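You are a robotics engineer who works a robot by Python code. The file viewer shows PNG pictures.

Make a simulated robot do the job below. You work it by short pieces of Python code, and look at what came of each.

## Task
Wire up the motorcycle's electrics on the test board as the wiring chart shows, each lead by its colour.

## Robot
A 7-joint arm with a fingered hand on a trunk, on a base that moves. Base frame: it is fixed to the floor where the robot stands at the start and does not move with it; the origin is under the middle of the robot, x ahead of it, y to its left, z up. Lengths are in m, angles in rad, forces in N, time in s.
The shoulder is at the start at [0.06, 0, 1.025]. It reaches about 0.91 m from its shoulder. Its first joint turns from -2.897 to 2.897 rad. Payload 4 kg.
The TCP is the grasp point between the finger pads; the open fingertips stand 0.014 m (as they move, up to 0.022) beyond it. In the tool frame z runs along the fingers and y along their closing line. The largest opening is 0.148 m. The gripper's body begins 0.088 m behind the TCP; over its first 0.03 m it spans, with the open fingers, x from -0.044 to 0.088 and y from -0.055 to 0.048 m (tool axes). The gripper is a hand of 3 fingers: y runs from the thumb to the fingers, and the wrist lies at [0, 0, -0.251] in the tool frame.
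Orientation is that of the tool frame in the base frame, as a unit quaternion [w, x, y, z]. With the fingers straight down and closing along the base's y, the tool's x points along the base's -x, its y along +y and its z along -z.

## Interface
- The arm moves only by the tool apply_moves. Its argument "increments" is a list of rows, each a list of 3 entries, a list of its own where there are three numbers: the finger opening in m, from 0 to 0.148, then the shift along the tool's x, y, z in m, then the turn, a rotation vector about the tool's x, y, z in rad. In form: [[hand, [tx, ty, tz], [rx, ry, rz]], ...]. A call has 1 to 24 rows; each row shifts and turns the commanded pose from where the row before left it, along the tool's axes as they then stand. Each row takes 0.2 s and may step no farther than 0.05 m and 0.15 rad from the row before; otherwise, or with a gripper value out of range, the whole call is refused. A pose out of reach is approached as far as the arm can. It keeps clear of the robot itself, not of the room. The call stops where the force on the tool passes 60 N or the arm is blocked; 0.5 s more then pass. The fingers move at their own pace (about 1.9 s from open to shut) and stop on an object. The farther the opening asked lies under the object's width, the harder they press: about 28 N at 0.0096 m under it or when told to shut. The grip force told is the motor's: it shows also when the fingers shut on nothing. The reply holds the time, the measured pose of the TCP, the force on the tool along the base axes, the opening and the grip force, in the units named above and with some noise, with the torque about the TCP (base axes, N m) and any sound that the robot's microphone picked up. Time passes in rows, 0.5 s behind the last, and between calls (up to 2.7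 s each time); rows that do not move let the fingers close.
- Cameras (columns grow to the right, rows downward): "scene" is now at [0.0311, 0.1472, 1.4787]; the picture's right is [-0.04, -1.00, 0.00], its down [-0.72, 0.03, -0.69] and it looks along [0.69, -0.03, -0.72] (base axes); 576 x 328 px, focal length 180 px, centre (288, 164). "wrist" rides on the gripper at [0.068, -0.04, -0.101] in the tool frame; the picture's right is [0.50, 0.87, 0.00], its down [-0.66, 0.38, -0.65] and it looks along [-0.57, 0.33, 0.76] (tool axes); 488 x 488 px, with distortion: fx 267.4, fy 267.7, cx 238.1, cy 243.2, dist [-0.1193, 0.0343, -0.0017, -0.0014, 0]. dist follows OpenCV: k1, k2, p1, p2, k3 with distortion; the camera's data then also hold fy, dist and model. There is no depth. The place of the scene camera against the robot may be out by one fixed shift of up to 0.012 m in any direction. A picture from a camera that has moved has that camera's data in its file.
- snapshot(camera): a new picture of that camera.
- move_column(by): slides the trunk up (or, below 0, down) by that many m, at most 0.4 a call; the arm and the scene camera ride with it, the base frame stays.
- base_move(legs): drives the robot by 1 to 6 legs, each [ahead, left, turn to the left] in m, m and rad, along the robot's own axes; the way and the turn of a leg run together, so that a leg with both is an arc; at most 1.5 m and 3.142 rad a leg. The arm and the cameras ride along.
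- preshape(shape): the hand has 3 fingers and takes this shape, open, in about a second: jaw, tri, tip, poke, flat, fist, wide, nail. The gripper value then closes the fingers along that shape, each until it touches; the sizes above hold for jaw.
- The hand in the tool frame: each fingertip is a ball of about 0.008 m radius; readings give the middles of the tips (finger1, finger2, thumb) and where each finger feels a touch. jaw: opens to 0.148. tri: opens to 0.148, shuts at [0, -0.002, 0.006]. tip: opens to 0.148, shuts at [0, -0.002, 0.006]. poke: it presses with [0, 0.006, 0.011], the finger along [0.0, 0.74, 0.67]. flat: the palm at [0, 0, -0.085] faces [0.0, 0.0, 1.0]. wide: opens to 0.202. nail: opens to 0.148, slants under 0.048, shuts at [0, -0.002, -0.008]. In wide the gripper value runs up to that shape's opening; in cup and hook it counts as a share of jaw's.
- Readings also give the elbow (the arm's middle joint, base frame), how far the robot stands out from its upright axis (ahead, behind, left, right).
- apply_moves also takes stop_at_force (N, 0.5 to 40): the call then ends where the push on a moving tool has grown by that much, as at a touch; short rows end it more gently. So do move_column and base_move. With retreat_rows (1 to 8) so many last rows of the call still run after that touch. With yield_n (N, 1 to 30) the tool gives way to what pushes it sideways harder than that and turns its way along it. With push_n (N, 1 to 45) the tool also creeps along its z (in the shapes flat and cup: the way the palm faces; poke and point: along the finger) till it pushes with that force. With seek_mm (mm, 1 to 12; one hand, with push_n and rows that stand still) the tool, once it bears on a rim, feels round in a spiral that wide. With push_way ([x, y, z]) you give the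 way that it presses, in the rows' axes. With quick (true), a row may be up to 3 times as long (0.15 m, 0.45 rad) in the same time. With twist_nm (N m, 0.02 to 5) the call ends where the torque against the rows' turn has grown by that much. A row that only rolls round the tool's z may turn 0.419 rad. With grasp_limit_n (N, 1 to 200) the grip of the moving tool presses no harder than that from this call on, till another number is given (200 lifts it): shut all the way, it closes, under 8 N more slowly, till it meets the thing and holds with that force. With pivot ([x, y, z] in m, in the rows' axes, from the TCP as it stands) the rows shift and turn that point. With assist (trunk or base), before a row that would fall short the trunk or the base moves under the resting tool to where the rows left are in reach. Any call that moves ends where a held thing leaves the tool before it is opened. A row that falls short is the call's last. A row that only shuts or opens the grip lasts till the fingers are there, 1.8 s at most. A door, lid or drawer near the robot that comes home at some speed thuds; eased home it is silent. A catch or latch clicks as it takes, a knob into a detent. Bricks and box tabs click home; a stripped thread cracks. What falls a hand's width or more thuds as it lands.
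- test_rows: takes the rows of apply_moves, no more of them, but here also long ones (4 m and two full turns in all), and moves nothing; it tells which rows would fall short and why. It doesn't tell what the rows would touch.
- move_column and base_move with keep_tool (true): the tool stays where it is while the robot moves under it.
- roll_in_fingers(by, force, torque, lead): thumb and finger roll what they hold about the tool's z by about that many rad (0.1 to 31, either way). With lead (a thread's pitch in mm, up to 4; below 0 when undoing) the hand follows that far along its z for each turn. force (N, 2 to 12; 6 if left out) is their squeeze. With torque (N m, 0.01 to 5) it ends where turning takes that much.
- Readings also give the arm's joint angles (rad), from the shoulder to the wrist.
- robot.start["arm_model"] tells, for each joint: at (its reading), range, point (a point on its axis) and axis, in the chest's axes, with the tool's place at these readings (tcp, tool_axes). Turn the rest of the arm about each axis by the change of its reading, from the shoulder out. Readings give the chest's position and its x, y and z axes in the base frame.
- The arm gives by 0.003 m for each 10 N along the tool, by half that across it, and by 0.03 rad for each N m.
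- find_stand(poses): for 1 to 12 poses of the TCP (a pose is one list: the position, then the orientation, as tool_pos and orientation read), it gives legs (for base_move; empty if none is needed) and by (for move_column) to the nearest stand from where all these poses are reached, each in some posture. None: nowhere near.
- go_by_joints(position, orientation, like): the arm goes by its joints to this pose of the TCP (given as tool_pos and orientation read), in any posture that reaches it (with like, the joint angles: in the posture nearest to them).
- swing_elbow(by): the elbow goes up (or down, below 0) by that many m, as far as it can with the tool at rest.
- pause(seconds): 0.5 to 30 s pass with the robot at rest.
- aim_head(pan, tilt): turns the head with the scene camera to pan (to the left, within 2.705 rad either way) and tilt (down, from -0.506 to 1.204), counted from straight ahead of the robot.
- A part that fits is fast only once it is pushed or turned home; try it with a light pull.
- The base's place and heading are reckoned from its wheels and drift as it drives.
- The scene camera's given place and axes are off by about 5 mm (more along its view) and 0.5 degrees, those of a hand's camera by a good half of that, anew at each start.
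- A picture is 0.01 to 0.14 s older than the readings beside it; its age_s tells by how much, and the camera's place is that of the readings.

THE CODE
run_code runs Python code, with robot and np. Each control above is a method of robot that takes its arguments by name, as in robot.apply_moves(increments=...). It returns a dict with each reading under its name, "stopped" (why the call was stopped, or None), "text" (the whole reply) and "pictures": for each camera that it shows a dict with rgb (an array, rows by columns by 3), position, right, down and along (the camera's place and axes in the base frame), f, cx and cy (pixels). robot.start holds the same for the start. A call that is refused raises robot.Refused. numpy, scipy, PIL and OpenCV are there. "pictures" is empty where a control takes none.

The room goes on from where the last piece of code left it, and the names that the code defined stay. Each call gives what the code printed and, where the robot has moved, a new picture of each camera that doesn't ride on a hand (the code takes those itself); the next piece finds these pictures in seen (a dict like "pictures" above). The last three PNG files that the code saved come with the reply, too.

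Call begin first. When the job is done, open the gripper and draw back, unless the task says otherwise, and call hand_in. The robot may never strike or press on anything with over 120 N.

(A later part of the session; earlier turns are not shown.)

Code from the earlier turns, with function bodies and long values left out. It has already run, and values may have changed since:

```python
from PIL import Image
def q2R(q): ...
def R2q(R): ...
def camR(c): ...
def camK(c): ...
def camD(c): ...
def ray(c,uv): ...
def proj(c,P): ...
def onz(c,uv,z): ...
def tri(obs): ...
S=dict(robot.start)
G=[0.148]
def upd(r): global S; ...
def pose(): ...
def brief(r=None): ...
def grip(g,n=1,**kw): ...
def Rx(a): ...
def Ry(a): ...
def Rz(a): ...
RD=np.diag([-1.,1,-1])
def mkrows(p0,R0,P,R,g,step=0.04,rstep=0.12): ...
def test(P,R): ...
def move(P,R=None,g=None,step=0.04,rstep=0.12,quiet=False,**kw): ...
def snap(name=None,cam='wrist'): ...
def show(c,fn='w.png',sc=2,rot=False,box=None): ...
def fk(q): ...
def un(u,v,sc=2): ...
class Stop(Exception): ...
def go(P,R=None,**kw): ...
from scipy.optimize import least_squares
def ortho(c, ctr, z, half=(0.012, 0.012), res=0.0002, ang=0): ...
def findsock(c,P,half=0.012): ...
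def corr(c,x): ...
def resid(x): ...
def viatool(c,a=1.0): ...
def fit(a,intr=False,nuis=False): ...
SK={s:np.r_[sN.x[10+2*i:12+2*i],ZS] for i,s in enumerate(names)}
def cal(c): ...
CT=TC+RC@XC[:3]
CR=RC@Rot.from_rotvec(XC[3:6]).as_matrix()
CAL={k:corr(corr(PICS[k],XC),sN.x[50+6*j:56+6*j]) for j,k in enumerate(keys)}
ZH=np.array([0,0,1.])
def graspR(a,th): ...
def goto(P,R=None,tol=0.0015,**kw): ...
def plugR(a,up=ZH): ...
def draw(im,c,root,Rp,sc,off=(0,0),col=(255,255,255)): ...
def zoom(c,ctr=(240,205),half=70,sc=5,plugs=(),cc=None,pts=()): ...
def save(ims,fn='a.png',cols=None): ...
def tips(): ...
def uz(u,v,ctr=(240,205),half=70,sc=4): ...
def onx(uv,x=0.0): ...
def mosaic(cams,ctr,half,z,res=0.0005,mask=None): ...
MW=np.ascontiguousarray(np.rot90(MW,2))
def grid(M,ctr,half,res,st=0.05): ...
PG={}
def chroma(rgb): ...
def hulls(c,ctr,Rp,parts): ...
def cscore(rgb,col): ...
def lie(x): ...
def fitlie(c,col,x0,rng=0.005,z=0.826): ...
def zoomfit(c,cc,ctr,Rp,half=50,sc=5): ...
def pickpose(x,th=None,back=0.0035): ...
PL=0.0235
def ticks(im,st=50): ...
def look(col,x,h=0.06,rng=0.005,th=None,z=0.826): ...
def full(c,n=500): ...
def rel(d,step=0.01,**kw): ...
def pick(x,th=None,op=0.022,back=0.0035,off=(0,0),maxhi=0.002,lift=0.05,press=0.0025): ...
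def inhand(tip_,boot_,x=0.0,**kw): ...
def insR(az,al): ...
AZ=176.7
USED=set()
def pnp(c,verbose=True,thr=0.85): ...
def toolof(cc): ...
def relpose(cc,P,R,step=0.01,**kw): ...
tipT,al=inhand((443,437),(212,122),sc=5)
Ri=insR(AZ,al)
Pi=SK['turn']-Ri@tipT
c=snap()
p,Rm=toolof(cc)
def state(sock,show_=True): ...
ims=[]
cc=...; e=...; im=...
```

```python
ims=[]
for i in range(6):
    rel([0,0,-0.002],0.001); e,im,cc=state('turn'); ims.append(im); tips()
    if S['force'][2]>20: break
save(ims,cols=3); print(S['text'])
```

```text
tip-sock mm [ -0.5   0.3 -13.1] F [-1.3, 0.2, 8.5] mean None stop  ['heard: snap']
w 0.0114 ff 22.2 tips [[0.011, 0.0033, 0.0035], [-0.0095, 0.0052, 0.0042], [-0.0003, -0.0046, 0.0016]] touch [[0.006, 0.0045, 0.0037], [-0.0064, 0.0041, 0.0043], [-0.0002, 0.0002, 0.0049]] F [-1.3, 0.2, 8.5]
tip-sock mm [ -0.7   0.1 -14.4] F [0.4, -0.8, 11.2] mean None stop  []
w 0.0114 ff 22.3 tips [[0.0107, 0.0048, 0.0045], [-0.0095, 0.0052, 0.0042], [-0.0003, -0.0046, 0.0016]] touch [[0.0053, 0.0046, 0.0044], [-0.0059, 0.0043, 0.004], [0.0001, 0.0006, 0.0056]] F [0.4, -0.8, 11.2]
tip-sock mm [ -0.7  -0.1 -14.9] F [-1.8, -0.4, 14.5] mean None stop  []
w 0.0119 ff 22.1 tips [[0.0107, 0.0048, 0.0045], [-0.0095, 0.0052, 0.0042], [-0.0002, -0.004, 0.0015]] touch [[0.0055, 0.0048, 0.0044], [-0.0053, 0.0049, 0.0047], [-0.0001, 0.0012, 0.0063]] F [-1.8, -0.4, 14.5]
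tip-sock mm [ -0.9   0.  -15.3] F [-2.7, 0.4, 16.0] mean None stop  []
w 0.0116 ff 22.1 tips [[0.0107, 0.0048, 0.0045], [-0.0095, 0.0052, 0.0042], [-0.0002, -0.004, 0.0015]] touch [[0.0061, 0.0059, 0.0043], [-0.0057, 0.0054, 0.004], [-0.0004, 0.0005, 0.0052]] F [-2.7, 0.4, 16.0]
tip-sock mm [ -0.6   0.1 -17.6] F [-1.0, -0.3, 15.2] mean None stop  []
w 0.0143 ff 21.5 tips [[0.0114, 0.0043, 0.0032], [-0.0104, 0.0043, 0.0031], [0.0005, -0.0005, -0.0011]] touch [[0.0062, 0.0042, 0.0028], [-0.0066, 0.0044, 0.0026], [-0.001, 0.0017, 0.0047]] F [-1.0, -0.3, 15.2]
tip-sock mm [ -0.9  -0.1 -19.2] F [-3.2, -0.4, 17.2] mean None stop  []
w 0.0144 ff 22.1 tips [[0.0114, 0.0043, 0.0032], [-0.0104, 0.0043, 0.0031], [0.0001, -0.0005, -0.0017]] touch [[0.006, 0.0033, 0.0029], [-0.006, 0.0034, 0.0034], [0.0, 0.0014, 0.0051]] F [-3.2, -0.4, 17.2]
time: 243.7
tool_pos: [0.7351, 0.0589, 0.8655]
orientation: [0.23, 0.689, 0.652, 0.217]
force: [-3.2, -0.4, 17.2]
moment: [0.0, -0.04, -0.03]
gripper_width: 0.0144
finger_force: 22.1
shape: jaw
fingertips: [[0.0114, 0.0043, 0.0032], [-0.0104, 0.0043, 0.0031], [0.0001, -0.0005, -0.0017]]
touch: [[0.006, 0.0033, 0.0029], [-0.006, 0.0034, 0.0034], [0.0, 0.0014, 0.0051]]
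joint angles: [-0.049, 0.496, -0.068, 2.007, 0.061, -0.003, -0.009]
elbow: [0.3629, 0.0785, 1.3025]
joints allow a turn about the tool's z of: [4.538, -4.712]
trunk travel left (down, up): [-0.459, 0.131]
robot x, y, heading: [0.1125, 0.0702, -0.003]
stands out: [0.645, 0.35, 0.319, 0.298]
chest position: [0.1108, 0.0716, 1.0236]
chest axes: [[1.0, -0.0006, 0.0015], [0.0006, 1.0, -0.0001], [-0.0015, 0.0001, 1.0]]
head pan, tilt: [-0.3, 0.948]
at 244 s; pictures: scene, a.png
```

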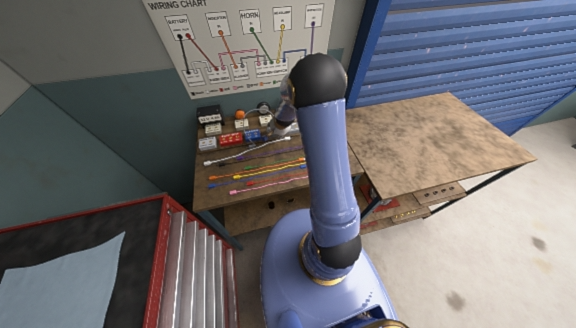

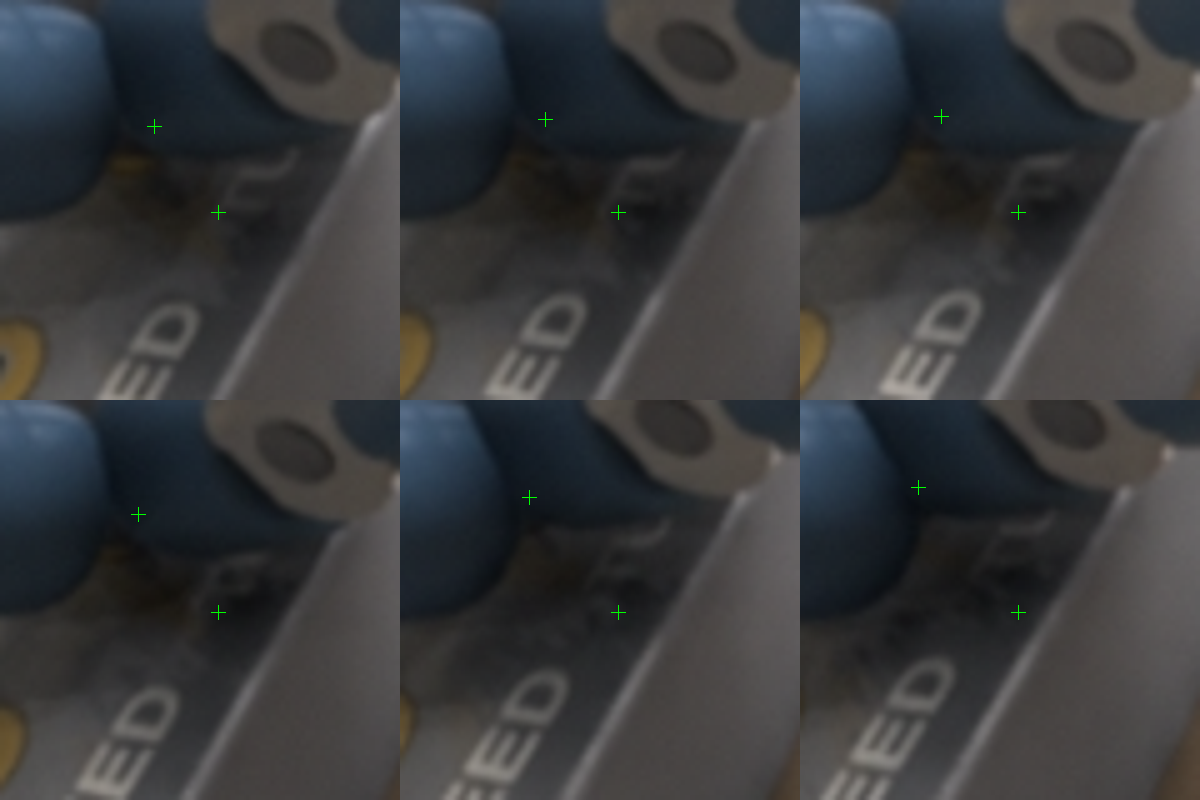

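```python
for i in range(10):
    rel([0,0,0.0012],0.0012); print(S['tool_pos'],S['force'])
    if S['force'][2]<-1.5: break
grip(0.024); tips()
p,Rm=pose(); go(p+[-0.012,0,0.006],Rm,step=0.005); go(p+[-0.05,0,0.05],Rm,step=0.01); grip(0.1)
USED.add('turn')
c=snap('after'); cc=pnp(c)
def seated(s,az=AZ): 
    h=np.array([np.cos(np.radians(az)),np.sin(np.radians(az)),0]); return SK[s]+[0,0,PL/2], plugR(-ZH,h)
save([full(c,700),zoomfit(c,cc,*seated('turn'),half=70,sc=5)])
```

```text
[0.735, 0.059, 0.8656] [-0.8, -2.1, 13.8]
[0.7351, 0.059, 0.8658] [-2.1, -0.8, 13.3]
[0.7353, 0.0589, 0.866] [-0.7, -1.0, 10.3]
[0.7352, 0.0608, 0.8656] [0.8, -1.0, 8.3]
[0.7352, 0.0608, 0.8658] [1.1, -0.5, 6.2]
[0.7351, 0.0607, 0.8661] [0.6, -0.2, 3.9]
[0.7346, 0.0603, 0.8655] [0.2, -1.4, 1.4]
[0.7346, 0.0598, 0.8678] [-0.2, 0.2, -0.8]
[0.7346, 0.0598, 0.8679] [-0.4, -0.4, -1.6]
w 0.0222 ff 0.0 tips [[0.016, 0.0087, 0.0049], [-0.0166, 0.0089, 0.0061], [-0.0001, -0.0121, 0.0016]] touch [None, None, [0.0, -0.0158, 0.0084]] F [1.5, 0.7, 6.4]
move [0.7243 0.0595 0.8761] err 0.0028 0.003 F [-1.4, 0.9, 0.1] w 0.0248 0.0 stop None
move [0.6863 0.0595 0.9201] err 0.0014 0.003 F [0.0, 0.8, -0.8] w 0.0245 0.0 stop None
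pnp ['feed', 'shorn', 'light', 'run'] dx mm [0.4 0.  0.6] res 0.12
at 254 s; pictures: scene, a.png
```

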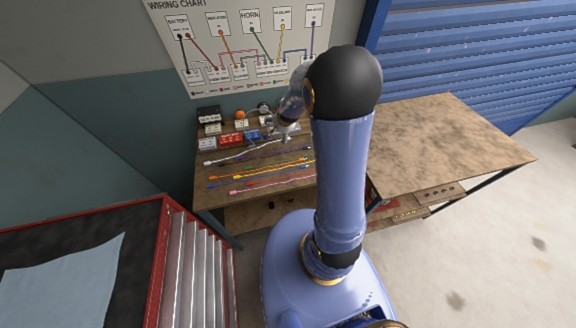

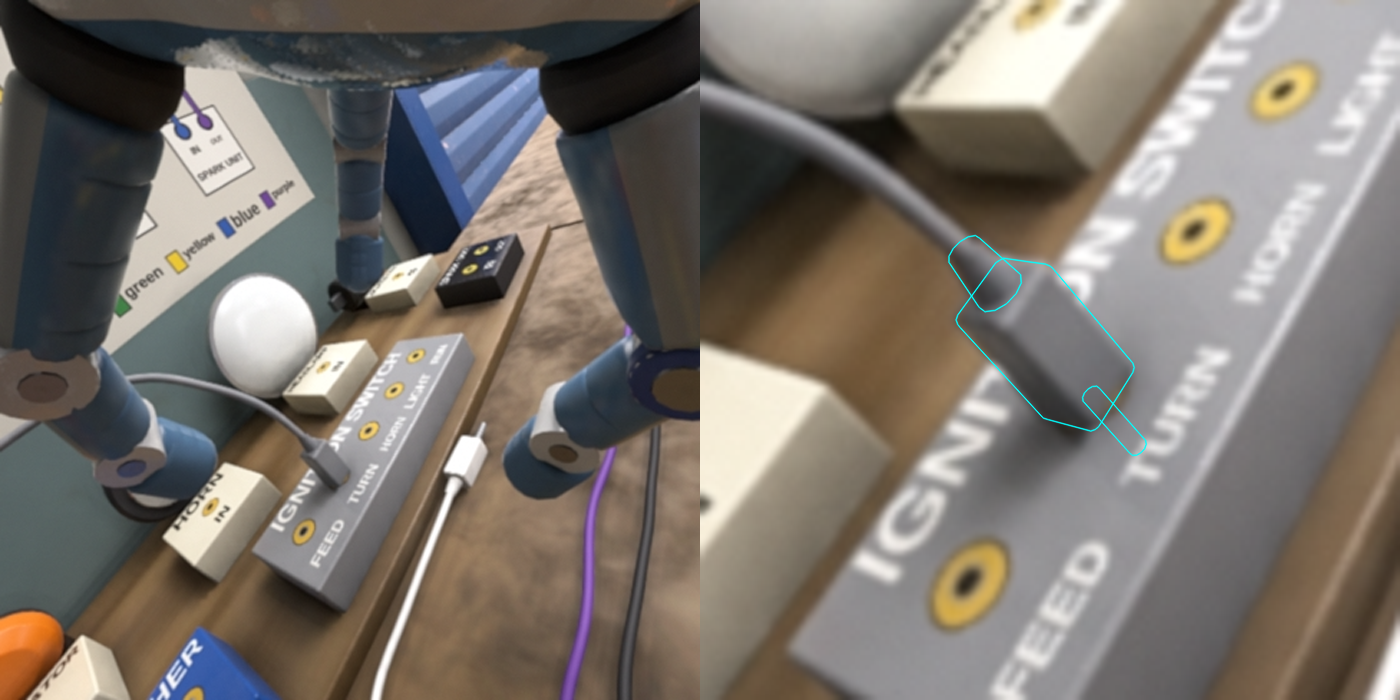

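```python
RV=Ry(12)@Rz(-30)@RD
def survey(ys=(0.3,0.1),x=0.63,z=1.0,fn='b.png',res=0.0006,ctr=(0.66,0.12),half=(0.24,0.36),zz=0.826):
    p,Rm=pose()
    if p[2]<0.97: go([p[0]-0.02,p[1],0.99],Rm,quiet=True)
    cs=[]
    for i,y in enumerate(ys):
        go([x,y,z],RV,quiet=True)
        if i==0: upd(robot.preshape(shape='wide')); G[0]=0.2
        upd(robot.pause(seconds=0.5)); cs.append(snap('sv%d'%i))
    upd(robot.preshape(shape='jaw')); G[0]=0.148
    return cs
def mos(cs,ctr=(0.66,0.12),half=(0.24,0.36),res=0.0006,z=0.826,fn='b.png'):
    Image.fromarray(grid(mosaic([cal(c) for c in cs],ctr,half,z,res,MW),ctr,half,res)).save(fn)
cs=survey((0.2,)); save([full(cs[0],976)])
```

```text
at 260 s; pictures: scene, a.png
```

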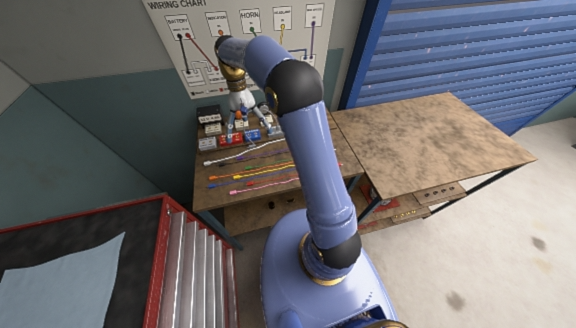

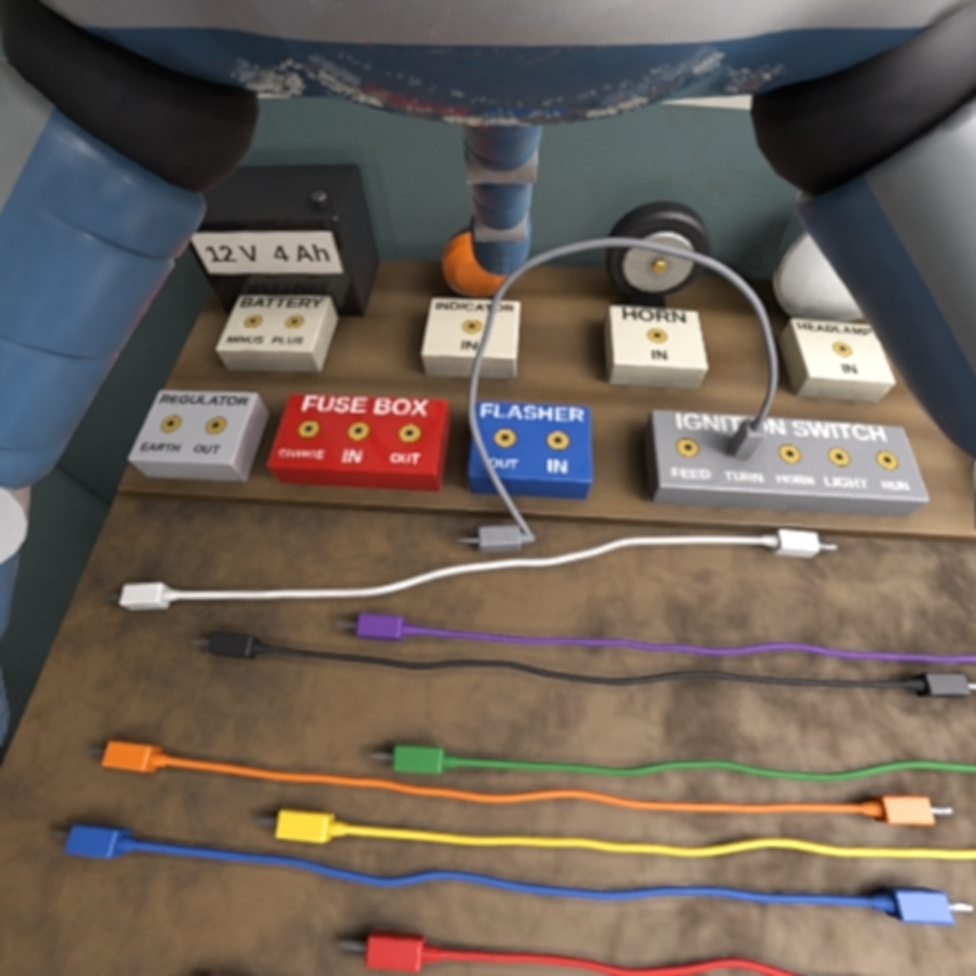

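```python
c=cs[0]; cc=pnp(c)
g0=onz(cc,un(500,539),0.826); x,q=fitlie(c,'grey',[g0[0],g0[1],np.radians(90)]); print(x,q); PG['greyL']=x
w0_=onz(cc,un(797,543),0.826); x,q=fitlie(c,'white',[w0_[0],w0_[1],np.radians(-95)]); print(x,q); PG['whiteR']=x
print('board edge',[onz(CAL['B2'],un(*uv),0.832) for uv in [(200,657),(700,690)]],onz(CAL['B0'],un(813,717),0.832),onz(CAL['B4'],un(193,637),0.832))
upd(robot.preshape(shape='poke')); print(S['text']); G[0]=S['gripper_width']
c2=snap(); save([full(c2,600),zoomfit(c,cc,*lie(PG['greyL']),half=60,sc=5)])
```

```text
pnp ['fin', 'fout', 'flout', 'flin', 'feed'] dx mm [-0.3 -0.3 -0.5] res 0.14
[np.float64(0.7029257308328218), np.float64(0.20053996185421066), np.float64(1.6423018413404973)] 0.8509907812178079
[np.float64(0.6993200749509266), np.float64(0.023525193961160606), np.float64(-1.683422240997841)] 0.9588973583478791
board edge [array([0.7198, 0.241 , 0.832 ]), array([0.7066, 0.0133, 0.832 ])] [ 0.691  -0.2374  0.832 ] [0.731  0.4442 0.832 ]
time: 261.9
tool_pos: [0.6304, 0.1992, 1.0011]
orientation: [-0.099, 0.255, 0.962, -0.023]
force: [-0.1, -0.2, -0.5]
moment: [-0.01, 0.0, 0.03]
gripper_width: 0.0
finger_force: 0.1
shape: poke
fingertips: [[0.0144, 0.0082, -0.0292], [-0.016, 0.009, -0.0294], [-0.0005, 0.001, 0.0056]]
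joint angles: [-0.197, 0.536, 0.073, 1.295, 0.021, 1.51, -0.794]
elbow: [0.3691, 0.1137, 1.2938]
trunk travel left (down, up): [-0.459, 0.131]
robot x, y, heading: [0.1125, 0.0702, -0.003]
stands out: [0.622, 0.35, 0.319, 0.298]
chest position: [0.112, 0.0721, 1.0253]
chest axes: [[1.0, -0.0006, -0.0001], [0.0006, 1.0, -0.0001], [0.0001, 0.0001, 1.0]]
head pan, tilt: [-0.3, 0.948]
at 262 s; pictures: scene, a.png
```

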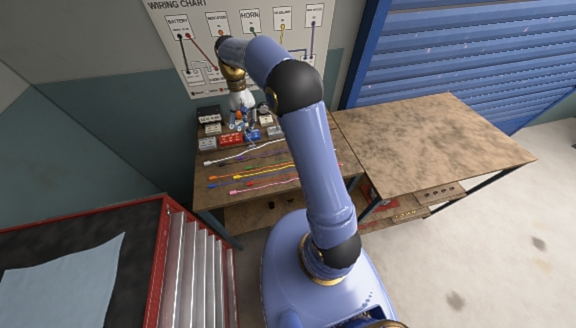

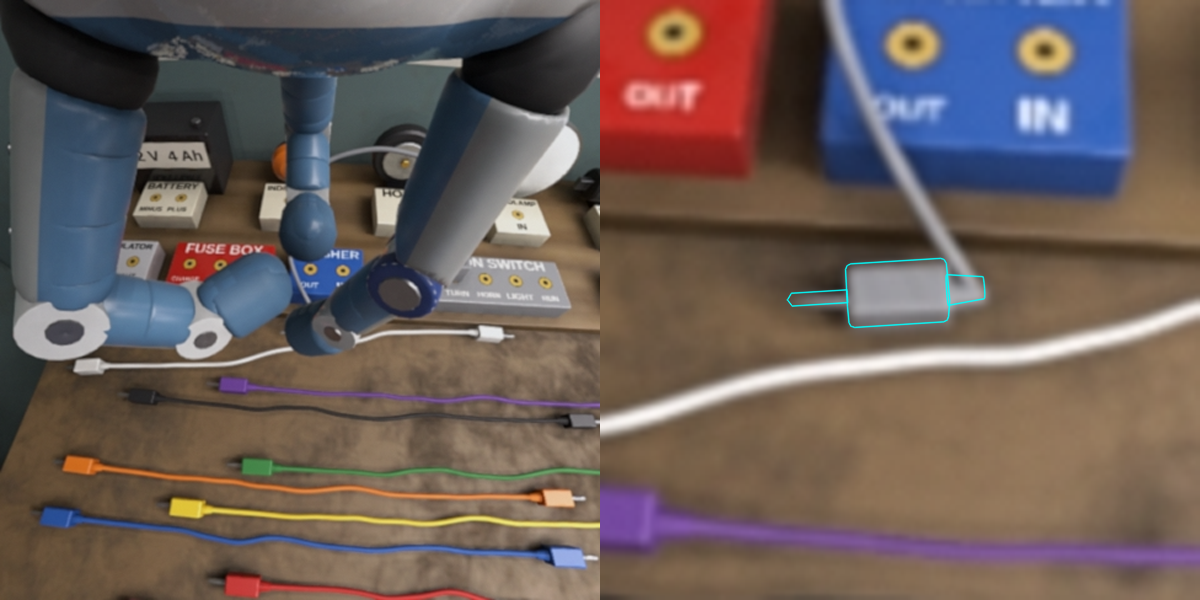

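```python
Rk=Rz(-3)@RD; tk=np.array([0,0.003,0.0065])
def pokeP(x,y,z,R=Rk): return np.array([x,y,z])-R@tk
goto(pokeP(0.7135,0.2005,0.90),Rk,step=0.02); c1=snap()
goto(pokeP(0.7135,0.2005,0.852),Rk,step=0.015); tips(); c2=snap()
rel([0,0,-0.016],0.002,stop_at_force=2.5); tips(); print(S['tool_pos'],S['stopped']); c3=snap()
save([full(c,500) for c in (c1,c2,c3)])
```

```text
w 0.0 ff 0.0 tips [[0.0172, 0.009, -0.0333], [-0.0156, 0.0096, -0.0328], [0.0002, 0.0006, 0.0066]] touch None F [-0.3, -0.7, -0.2]
w 0.0 ff 0.1 tips [[0.0172, 0.009, -0.0333], [-0.0168, 0.0095, -0.0317], [0.0002, 0.0006, 0.0066]] touch [None, None, [-0.004, 0.0013, 0.0153]] F [-0.1, 0.7, 1.4]
[0.7121, 0.1976, 0.8468] stopped in row 9: the force on the tool changed by as much as was asked; the commanded pose now lies on the row's line, as far along as the tool got
at 268 s; pictures: scene, a.png
```

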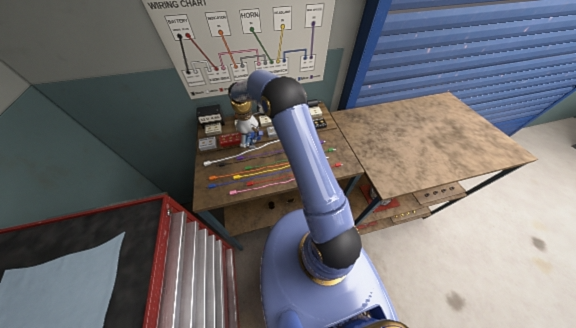

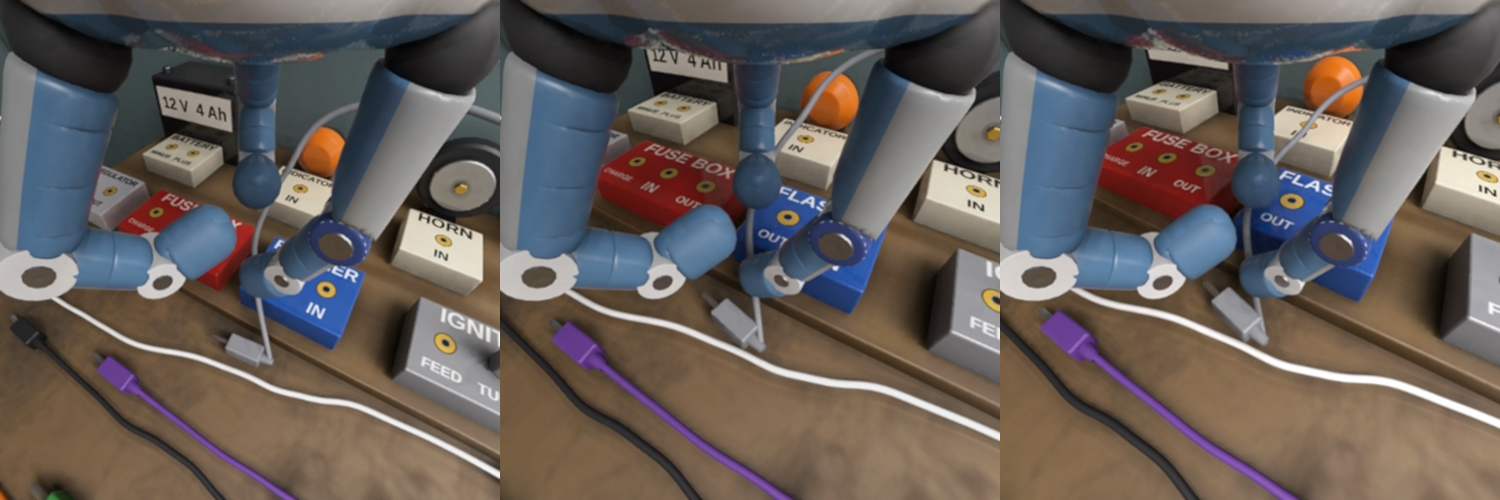

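```python
cc=pnp(c3); g0=onz(cc,un(238,313,500/488),0.826); x,q=fitlie(c3,'grey',[g0[0],g0[1],np.radians(105)],0.004); print(x,np.degrees(x[2]),q)
save([zoomfit(c3,cal(c3),*lie(x),half=60,sc=6)])
```

```text
pnp ['horn', 'charge', 'fin', 'fout', 'flout'] dx mm [0.3 0.2 0. ] res 0.15
[np.float64(0.696554019013258), np.float64(0.1992209790510641), np.float64(1.240120521292828)] 71.05367195764258 0.8561084683272575
at 268 s; pictures: a.png
```

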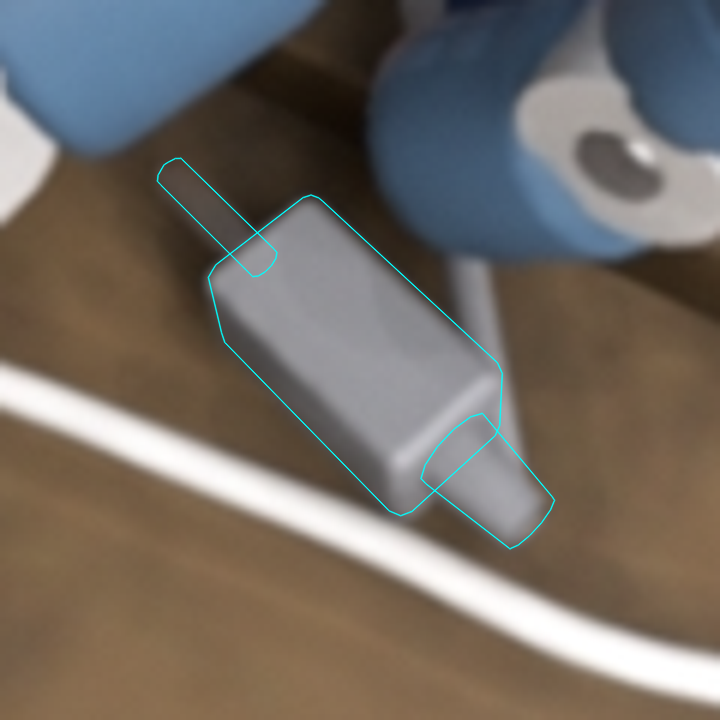

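```python
rel([0,0,0.06],0.01); rel([-0.03,0,0.10],0.02)
upd(robot.preshape(shape='jaw')); G[0]=0.148
cs=survey((0.0,0.27)); save([full(c,800) for c in cs[::-1]])
```

```text
move [0.63 0.   1.  ] err 0.0049 0.008 F [-0.6, -0.3, -0.6] w 0.1469 0.0 stop None
at 278 s; pictures: scene, a.png
```

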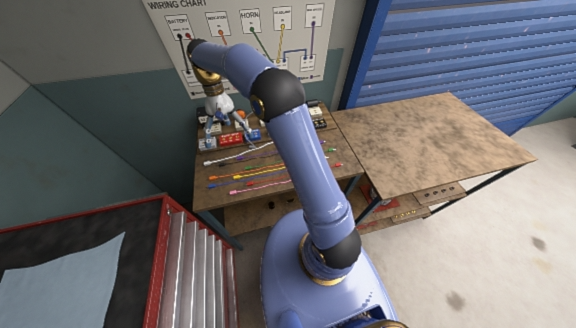

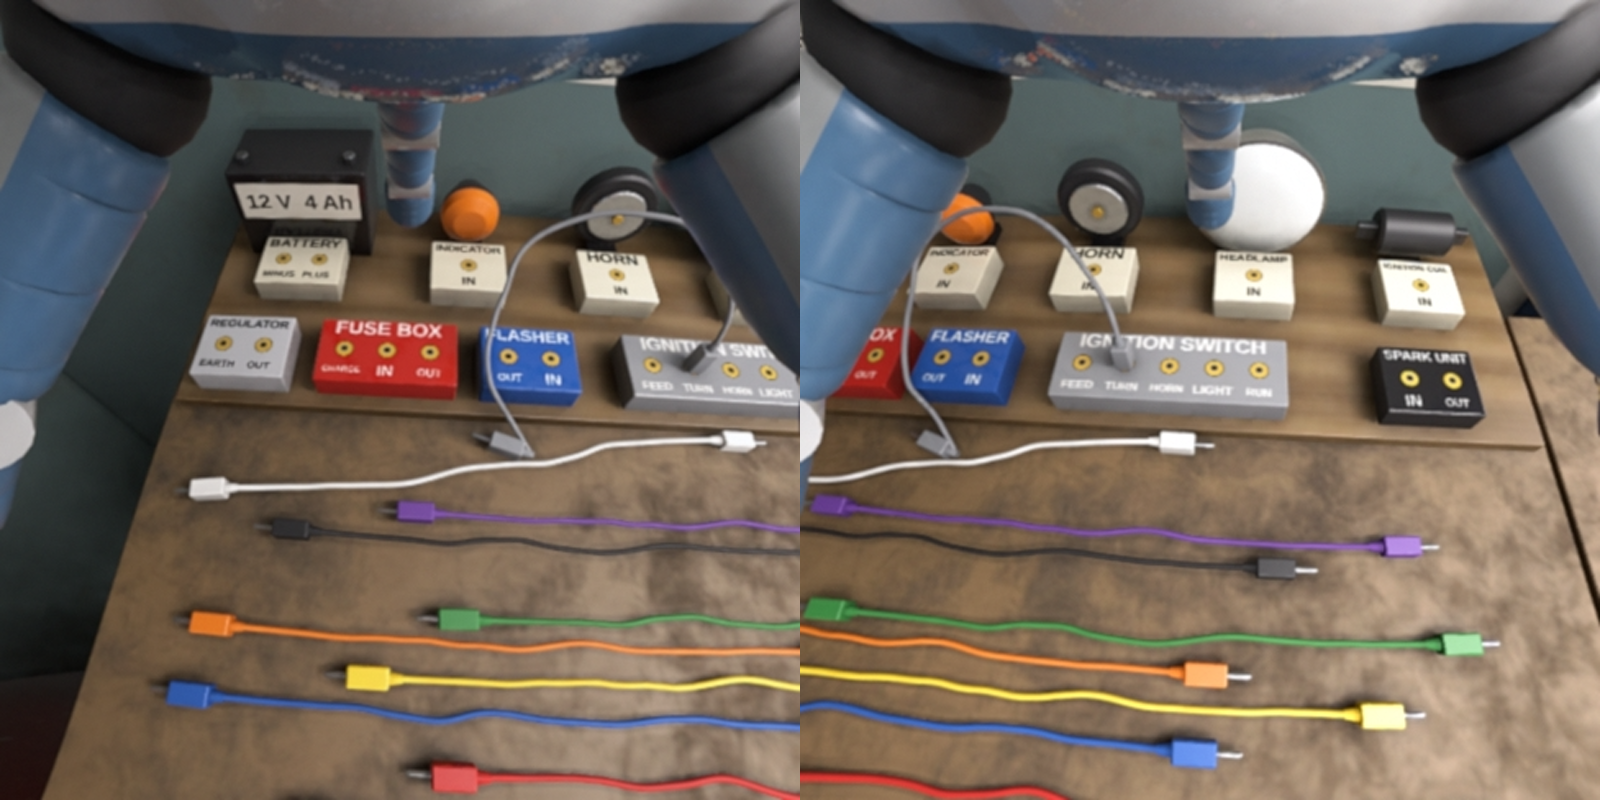

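```python
P,R=pickpose(PG['whiteL'])
go([0.64,0.34,1.0],Rz(-100)@RD,g=0.1)
x,q,c=look('white',PG['whiteL']); i1=zoomfit(c,cal(c),*lie(x),half=56); print(S['joint angles'])
if q>0.75:
    c1,c2=pick(x,lift=0.04)
    save([i1,zoom(c1,sc=4),zoom(c2,sc=4)])
else: save([i1,full(c,560)])
```

```text
move [0.64 0.34 1.  ] err 0.0024 0.003 F [1.1, -1.1, -0.4] w 0.0981 0.0 stop None
fit white [0.6629 0.4062] yaw 94.1 q 0.84
[-0.302, 0.723, -0.007, 1.518, 0.984, 0.97, 1.176]
down: off [-0.0003  0.0006 -0.0012] touch [[0.013, 0.0132, 0.014], [-0.0132, 0.0115, 0.0151], None] True
pressed [0.1, -0.6, 7.6]
w 0.0127 ff 12.0 tips [[0.0121, 0.0022, 0.0034], [-0.0104, 0.0033, 0.0043], [-0.0003, -0.0071, 0.003]] touch [[0.0058, 0.004, 0.004], [-0.0065, 0.0025, 0.0041], [0.0004, -0.0021, 0.0055]] F [0.0, 0.4, 0.9]
w 0.0123 ff 11.7 tips [[0.0125, 0.0037, 0.0039], [-0.0105, 0.004, 0.0043], [-0.0003, -0.0071, 0.003]] touch [[0.006, 0.0041, 0.004], [-0.0055, 0.0025, 0.0037], [0.0005, -0.0015, 0.0059]] F [-0.8, -0.1, -0.8]
w 0.0125 ff 21.9 tips [[0.0108, 0.0043, 0.0034], [-0.0099, 0.0023, 0.004], [0.0005, -0.0053, 0.0007]] touch [[0.0064, 0.0042, 0.0047], [-0.0057, 0.0028, 0.0041], [-0.0006, -0.0002, 0.0056]] F [0.2, 0.6, 0.3]
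at 297 s; pictures: scene, a.png
```

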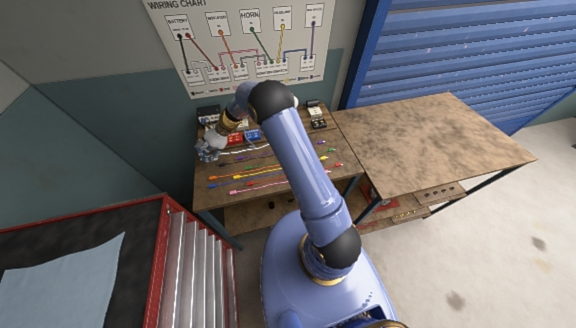

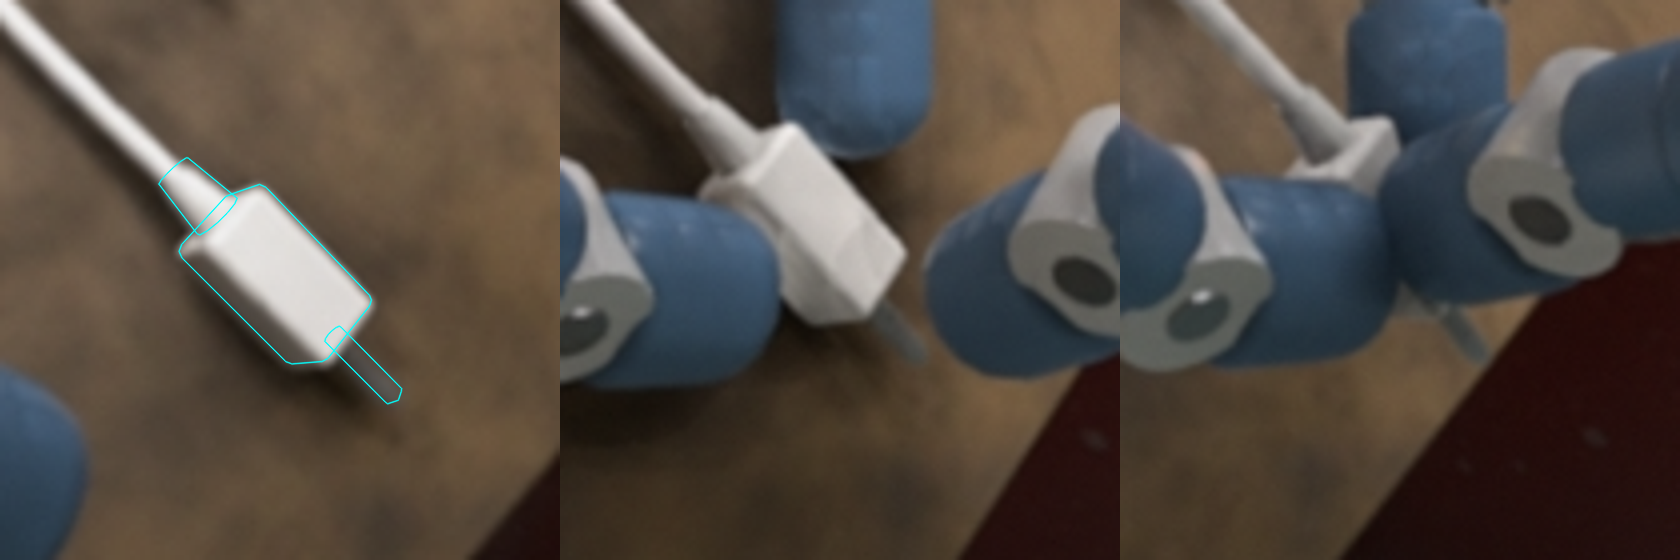

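```python
p,Rm=pose()
go([p[0],p[1]-0.01,0.94],Rm,step=0.015)
R2=Rz(28)@Rm
print(test([0.47,0.37,0.94],R2))
go([0.47,0.36,0.94],R2,step=0.015); go([0.465,0.382,0.94],R2,step=0.006); tips()
upd(robot.aim_head(pan=-0.1,tilt=0.85))
c=snap('s','scene'); show(c,'b.png',5,box=(220,110,400,230)); save([full(snap(),500)])
```

```text
move [0.663  0.3923 0.94  ] err 0.0012 0.000 F [-0.3, -0.4, -0.6] w 0.0117 22.2 stop None
every row is in reach
fingertips at the last pose, as now bent (base frame): [[0.479, 0.376, 0.933], [0.461, 0.365, 0.934], [0.468, 0.374, 0.941]]
move [0.47 0.36 0.94] err 0.0018 0.006 F [0.4, 0.7, -0.7] w 0.0121 22.4 stop None
move [0.465 0.382 0.94 ] err 0.0018 0.006 F [-0.9, 0.1, -0.2] w 0.0119 22.4 stop None
w 0.0119 ff 22.4 tips [[0.0108, 0.0043, 0.0034], [-0.0099, 0.0023, 0.004], [-0.001, -0.0057, 0.002]] touch [[0.0058, 0.0047, 0.0037], [-0.0065, 0.0031, 0.0039], [0.0003, -0.0006, 0.0063]] F [-0.9, 0.1, -0.2]
at 304 s; pictures: scene, b.png, a.png
```

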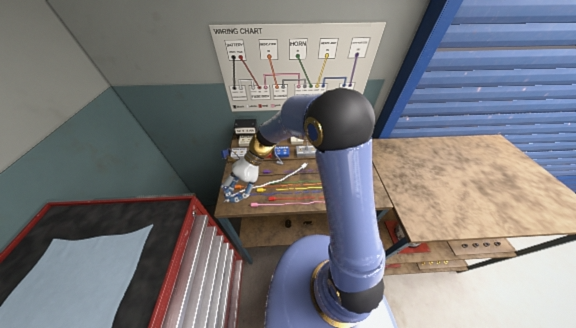

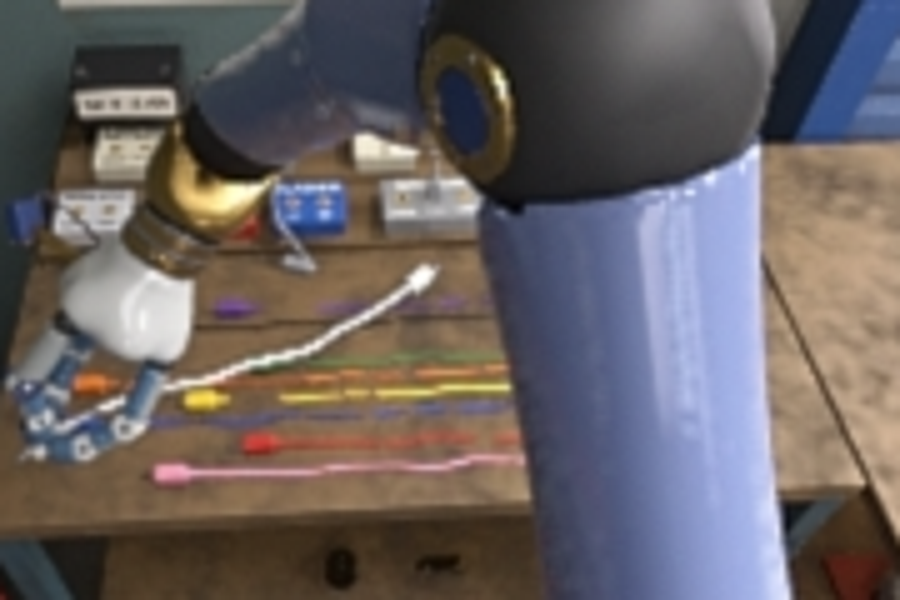

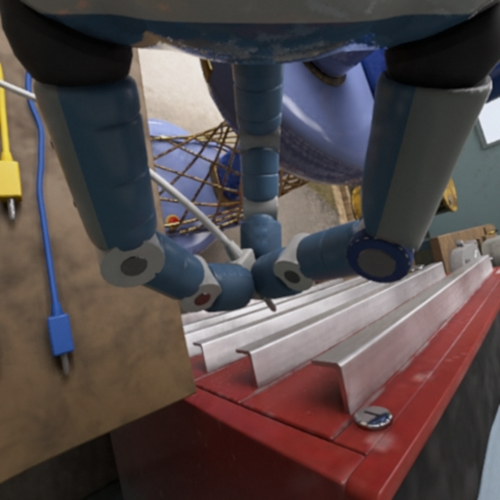

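```python
TIP0=np.array([0,-0.0112,0.0300]); AL0=37.0
def hover(sock,az=AZ,via=(),h=0.03,zc=0.97):
    global AZc; AZc=az
    Ri=insR(az,AL0); Pi=SK[sock]-Ri@TIP0
    for P,R in via: go(P,R,step=0.02,rstep=0.1,quiet=True)
    go([Pi[0]-0.01,Pi[1],zc],Ri,step=0.02,rstep=0.1,quiet=True)
    goto(Pi+[0,0,h],Ri,step=0.015,tol=0.002); tips()
    c=snap('hover'); z=zoom(c,sc=5); 
    z=np.clip((z/255.)**0.7*255,0,255).astype(np.uint8)
    save([full(c,700),z]); return c
c=hover('regout',via=[([0.62,0.40,0.97],Rz(20)@pose()[1].copy() if False else graspR([0,1,0],30))])
```

```text
w 0.0117 ff 22.1 tips [[0.0108, 0.0043, 0.0034], [-0.0099, 0.0023, 0.004], [-0.0002, -0.0065, 0.0021]] touch [[0.0059, 0.0043, 0.004], [-0.006, 0.003, 0.0037], [-0.0002, -0.0004, 0.0058]] F [-0.9, 0.1, -0.1]
at 312 s; pictures: scene, a.png
```

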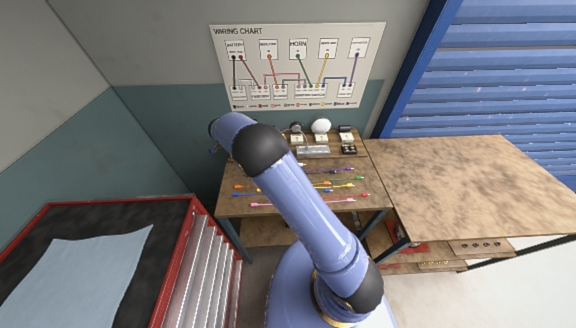

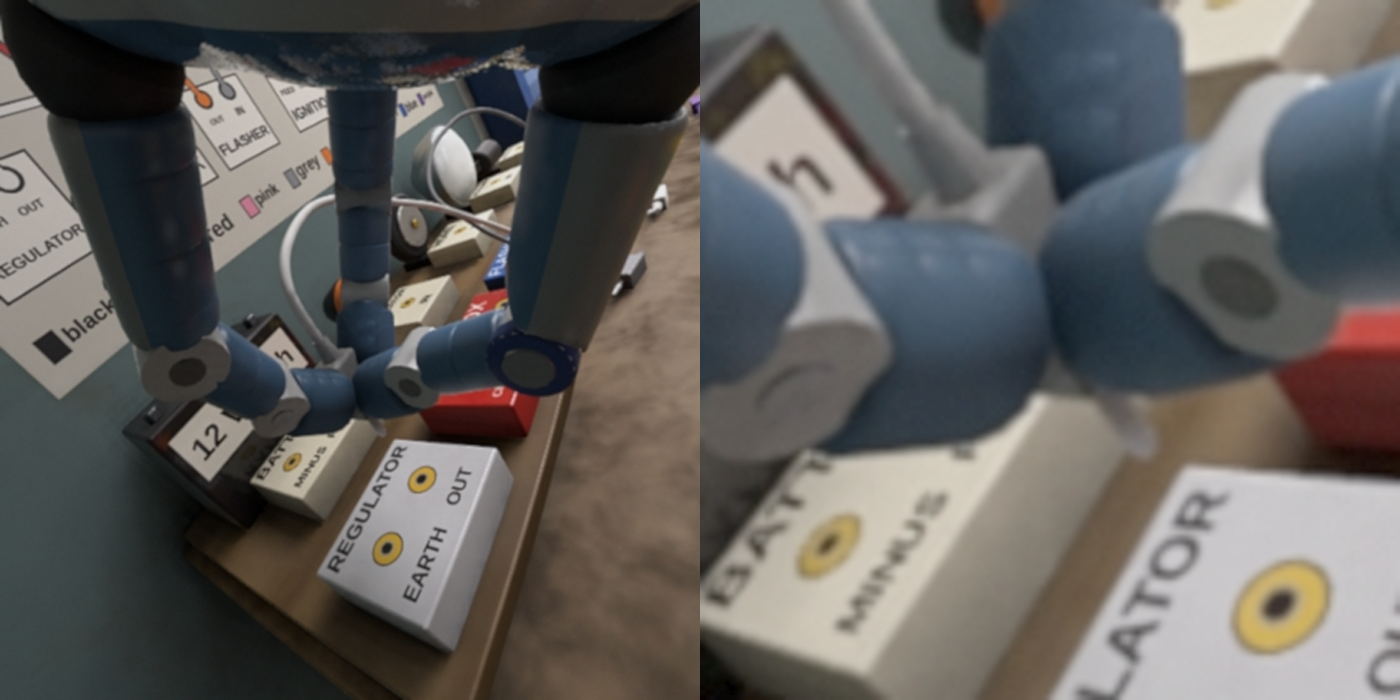

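```python
def bright(z,g=0.7): return np.clip((z/255.)**g*255,0,255).astype(np.uint8)
def heard(): return [l for l in S['text'].split('\n') if l.startswith('heard')]
def depth(sock):
    c=snap(); cc=pnp(c,False); p,Rm=toolof(cc); e=p+Rm@tipT-SK[sock]
    return e,c,cc
def zs(c,cc,sock):
    p,Rm=toolof(cc); return bright(zoom(c,ctr=(225,190),half=40,sc=5,cc=cc,pts=[SK[sock],p+Rm@tipT]))
def insert(sock,tip_=None,boot_=None,x=0.0,bias=(0,0)):
    global tipT,al
    if tip_ is not None: tipT,al=inhand(tip_,boot_,x,sc=5)
    b=np.array([bias[0],bias[1],0.])
    Ri=insR(AZc,al); Pi=SK[sock]+b-Ri@tipT; ims=[]
    e,c,cc=depth(sock); relpose(cc,Pi+[0,0,0.005],Ri)
    for i in range(3):
        e,c,cc=depth(sock)
        if np.linalg.norm((e-b)[:2])<0.0005 and i: break
        relpose(cc,Pi+[0,0,0.003],Ri)
    e,c,cc=depth(sock); ims.append(zs(c,cc,sock)); log=['start %s'%np.round(e*1000,1)]
    rel([b[0]-e[0],b[1]-e[1],-e[2]-0.004],0.001,stop_at_force=3)
    snapd=False
    for i in range(16):
        e,c,cc=depth(sock); F=S['force']; h=heard(); log.append('%.1f:%.1f%s'%(-e[2]*1000,F[2],h or ''))
        if i==0: ims.append(zs(c,cc,sock))
        if any('snap' in t for t in h): snapd=True
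        if snapd and (F[2]>11 or e[2]<-0.0148): break
        if (F[2]>6.5 and e[2]>-0.0045) or F[2]>14.5 or e[2]<-0.0175 or 'left the tool' in (S['stopped'] or ''): break
        rel([0,0,-0.002],0.001)
    ims.append(zs(c,cc,sock)); print(' | '.join(log)); print('end',np.round(e*1000,1),F); tips()
    if not snapd:
        save(ims); raise Stop('no snap')
    return ims
def release(sock,op=0.021,away=0.05):
    lg=[]
    rel([0,0,max(0.001,(S['force'][2]-2)*0.0005)],0.002)
    for i in range(8):
        lg.append(S['force'][2])
        if S['force'][2]<-1.2: break
        rel([0,0,0.001],0.001)
    print('pull',lg,heard())
    grip(op); 
    h=np.array([np.cos(np.radians(AZc)),np.sin(np.radians(AZc)),0])
    rel(h*0.014+[0,0,0.008],0.004); rel(h*(away-0.014)+[0,0,away-0.008],0.01)
    USED.add(sock); grip(0.07)
    c=snap('after_'+sock); cc=pnp(c)
    return [full(c,400),bright(zoomfit(c,cc,*seated(sock,AZc),half=40,sc=5))]
ims=insert('regout',(450,452),(230,120))
ims+=release('regout'); save(ims[1:])
```

```text
tip [ 0.     -0.0116  0.0324] len 0.0468 angle 32.6
start [0.4 0.  2.5] | 3.7:1.1 | 5.2:3.0 | 7.5:2.4 | 9.5:5.1 | 10.1:6.7 | 10.8:7.6 | 11.6:9.3 | 14.8:8.0['heard: snap']
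end [ -0.3  -0.2 -14.8] [-1.3, -0.3, 8.0]
w 0.0121 ff 22.0 tips [[0.0108, 0.0043, 0.0034], [-0.0099, 0.0023, 0.004], [-0.0002, -0.0065, 0.0021]] touch [[0.0063, 0.0042, 0.0034], [-0.0058, 0.0029, 0.0035], [0.0002, -0.0008, 0.0061]] F [-1.3, -0.3, 8.0]
pull [3.6, 1.0, -1.4] []
pnp ['earth', 'charge', 'fin', 'fout'] dx mm [-0.3  0.  -0.4] res 0.12
at 329 s; pictures: scene, a.png
```

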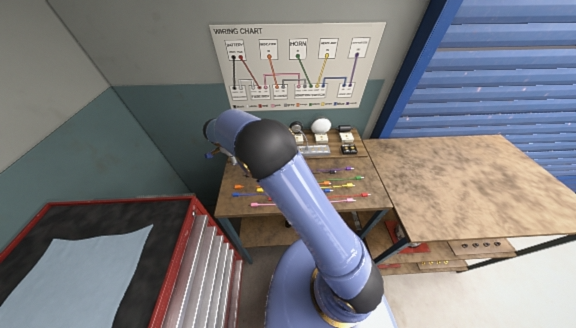

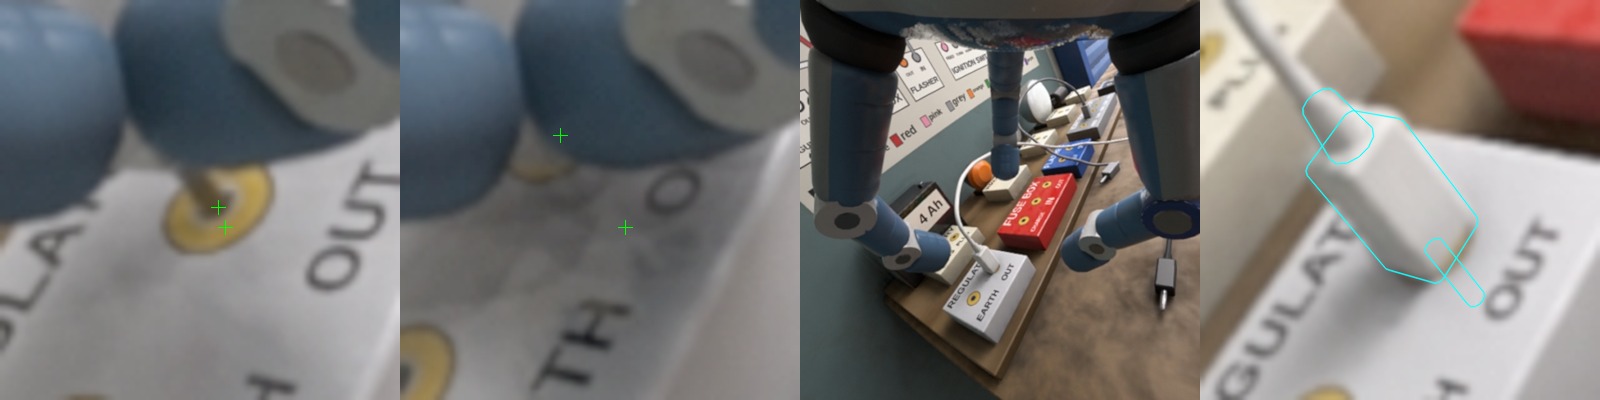

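```python
def survey(ys=(0.3,0.1),x=0.61,z=1.02):
    p,Rm=pose()
    if p[2]<0.97: go([p[0]-0.04,p[1],1.0],Rm,quiet=True)
    cs=[]
    for i,y in enumerate(ys):
        go([x,y,z],RV,quiet=True)
        if i==0: upd(robot.preshape(shape='wide')); G[0]=0.2
        upd(robot.pause(seconds=0.5)); cs.append(snap('sv%d'%i))
    upd(robot.preshape(shape='jaw')); G[0]=0.148
    return cs
cs=survey((0.2,)); save([full(cs[0],976)])
```

```text
at 335 s; pictures: scene, a.png
```

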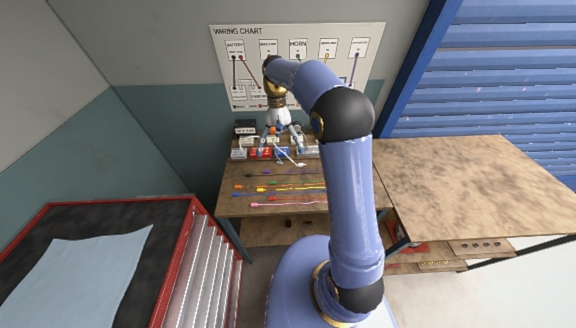

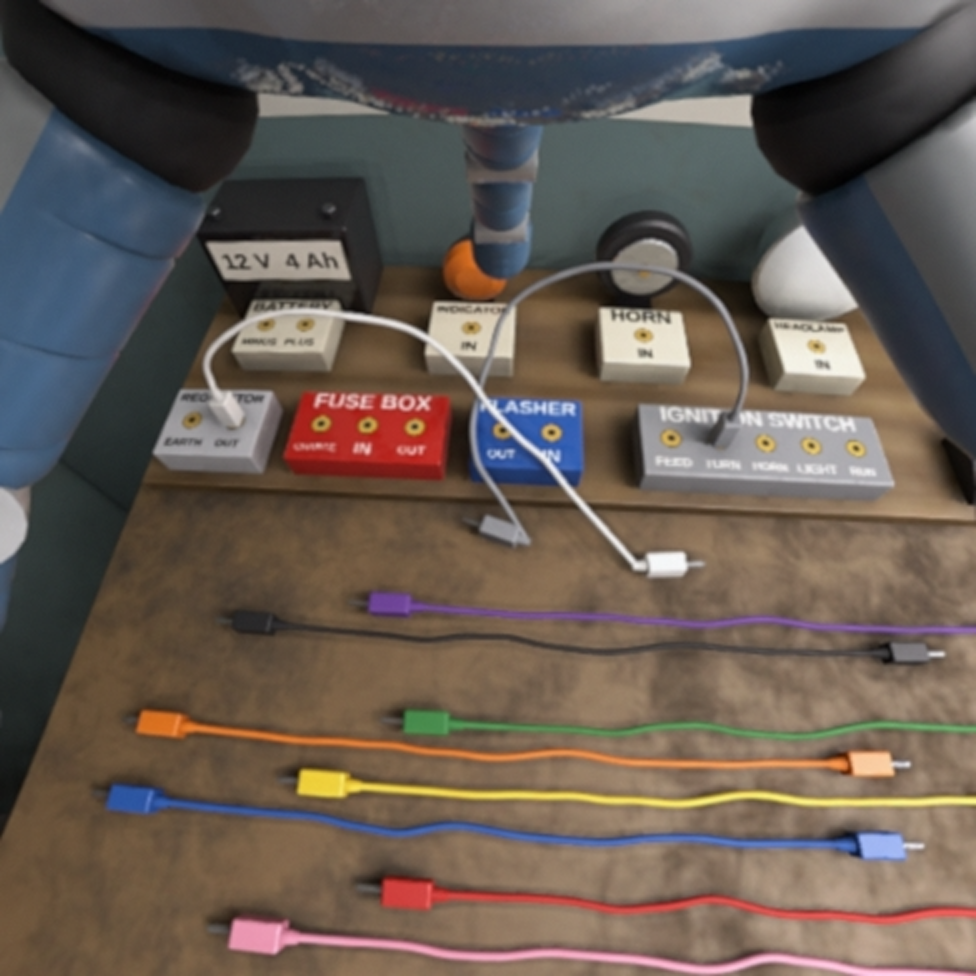

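```python
def guess(c,uv,sc=2,z=0.826): return list(onz(cal(c),un(uv[0],uv[1],sc),z)[:2])
def edge(y): return 0.7059+0.0587*y
c=cs[0]
x,q=fitlie(c,'grey',guess(c,(498,530))+[np.radians(68)]); print(x,np.degrees(x[2]),q,edge(x[1])-x[0]); PG['greyL']=x
x,q=fitlie(c,'white',guess(c,(667,564))+[np.radians(-88)]); print(x,np.degrees(x[2]),q,edge(x[1])-x[0]); PG['whiteR']=x
P,R=pickpose(x)
go([0.65,0.09,1.0],R,g=0.1)
x,q,c=look('white',x,h=0.07); i1=zoomfit(c,cal(c),*lie(x),half=56)
save([i1,full(c,560)])
```

```text
[np.float64(0.6971901263211565), np.float64(0.19795854556060463), np.float64(1.2260784015819344)] 70.24911776279092 0.746146691886044 0.020330040303250918
[np.float64(0.6732808206079117), np.float64(0.09706868397548647), np.float64(-1.5687265134674557)] -89.88140843195771 0.9520694795156127 0.03831711114144931
move [0.65 0.09 1.  ] err 0.0008 0.008 F [0.0, -0.4, -0.2] w 0.1005 0.1 stop None
fit white [0.6729 0.0974] yaw -89.4 q 0.97
at 339 s; pictures: scene, a.png
```

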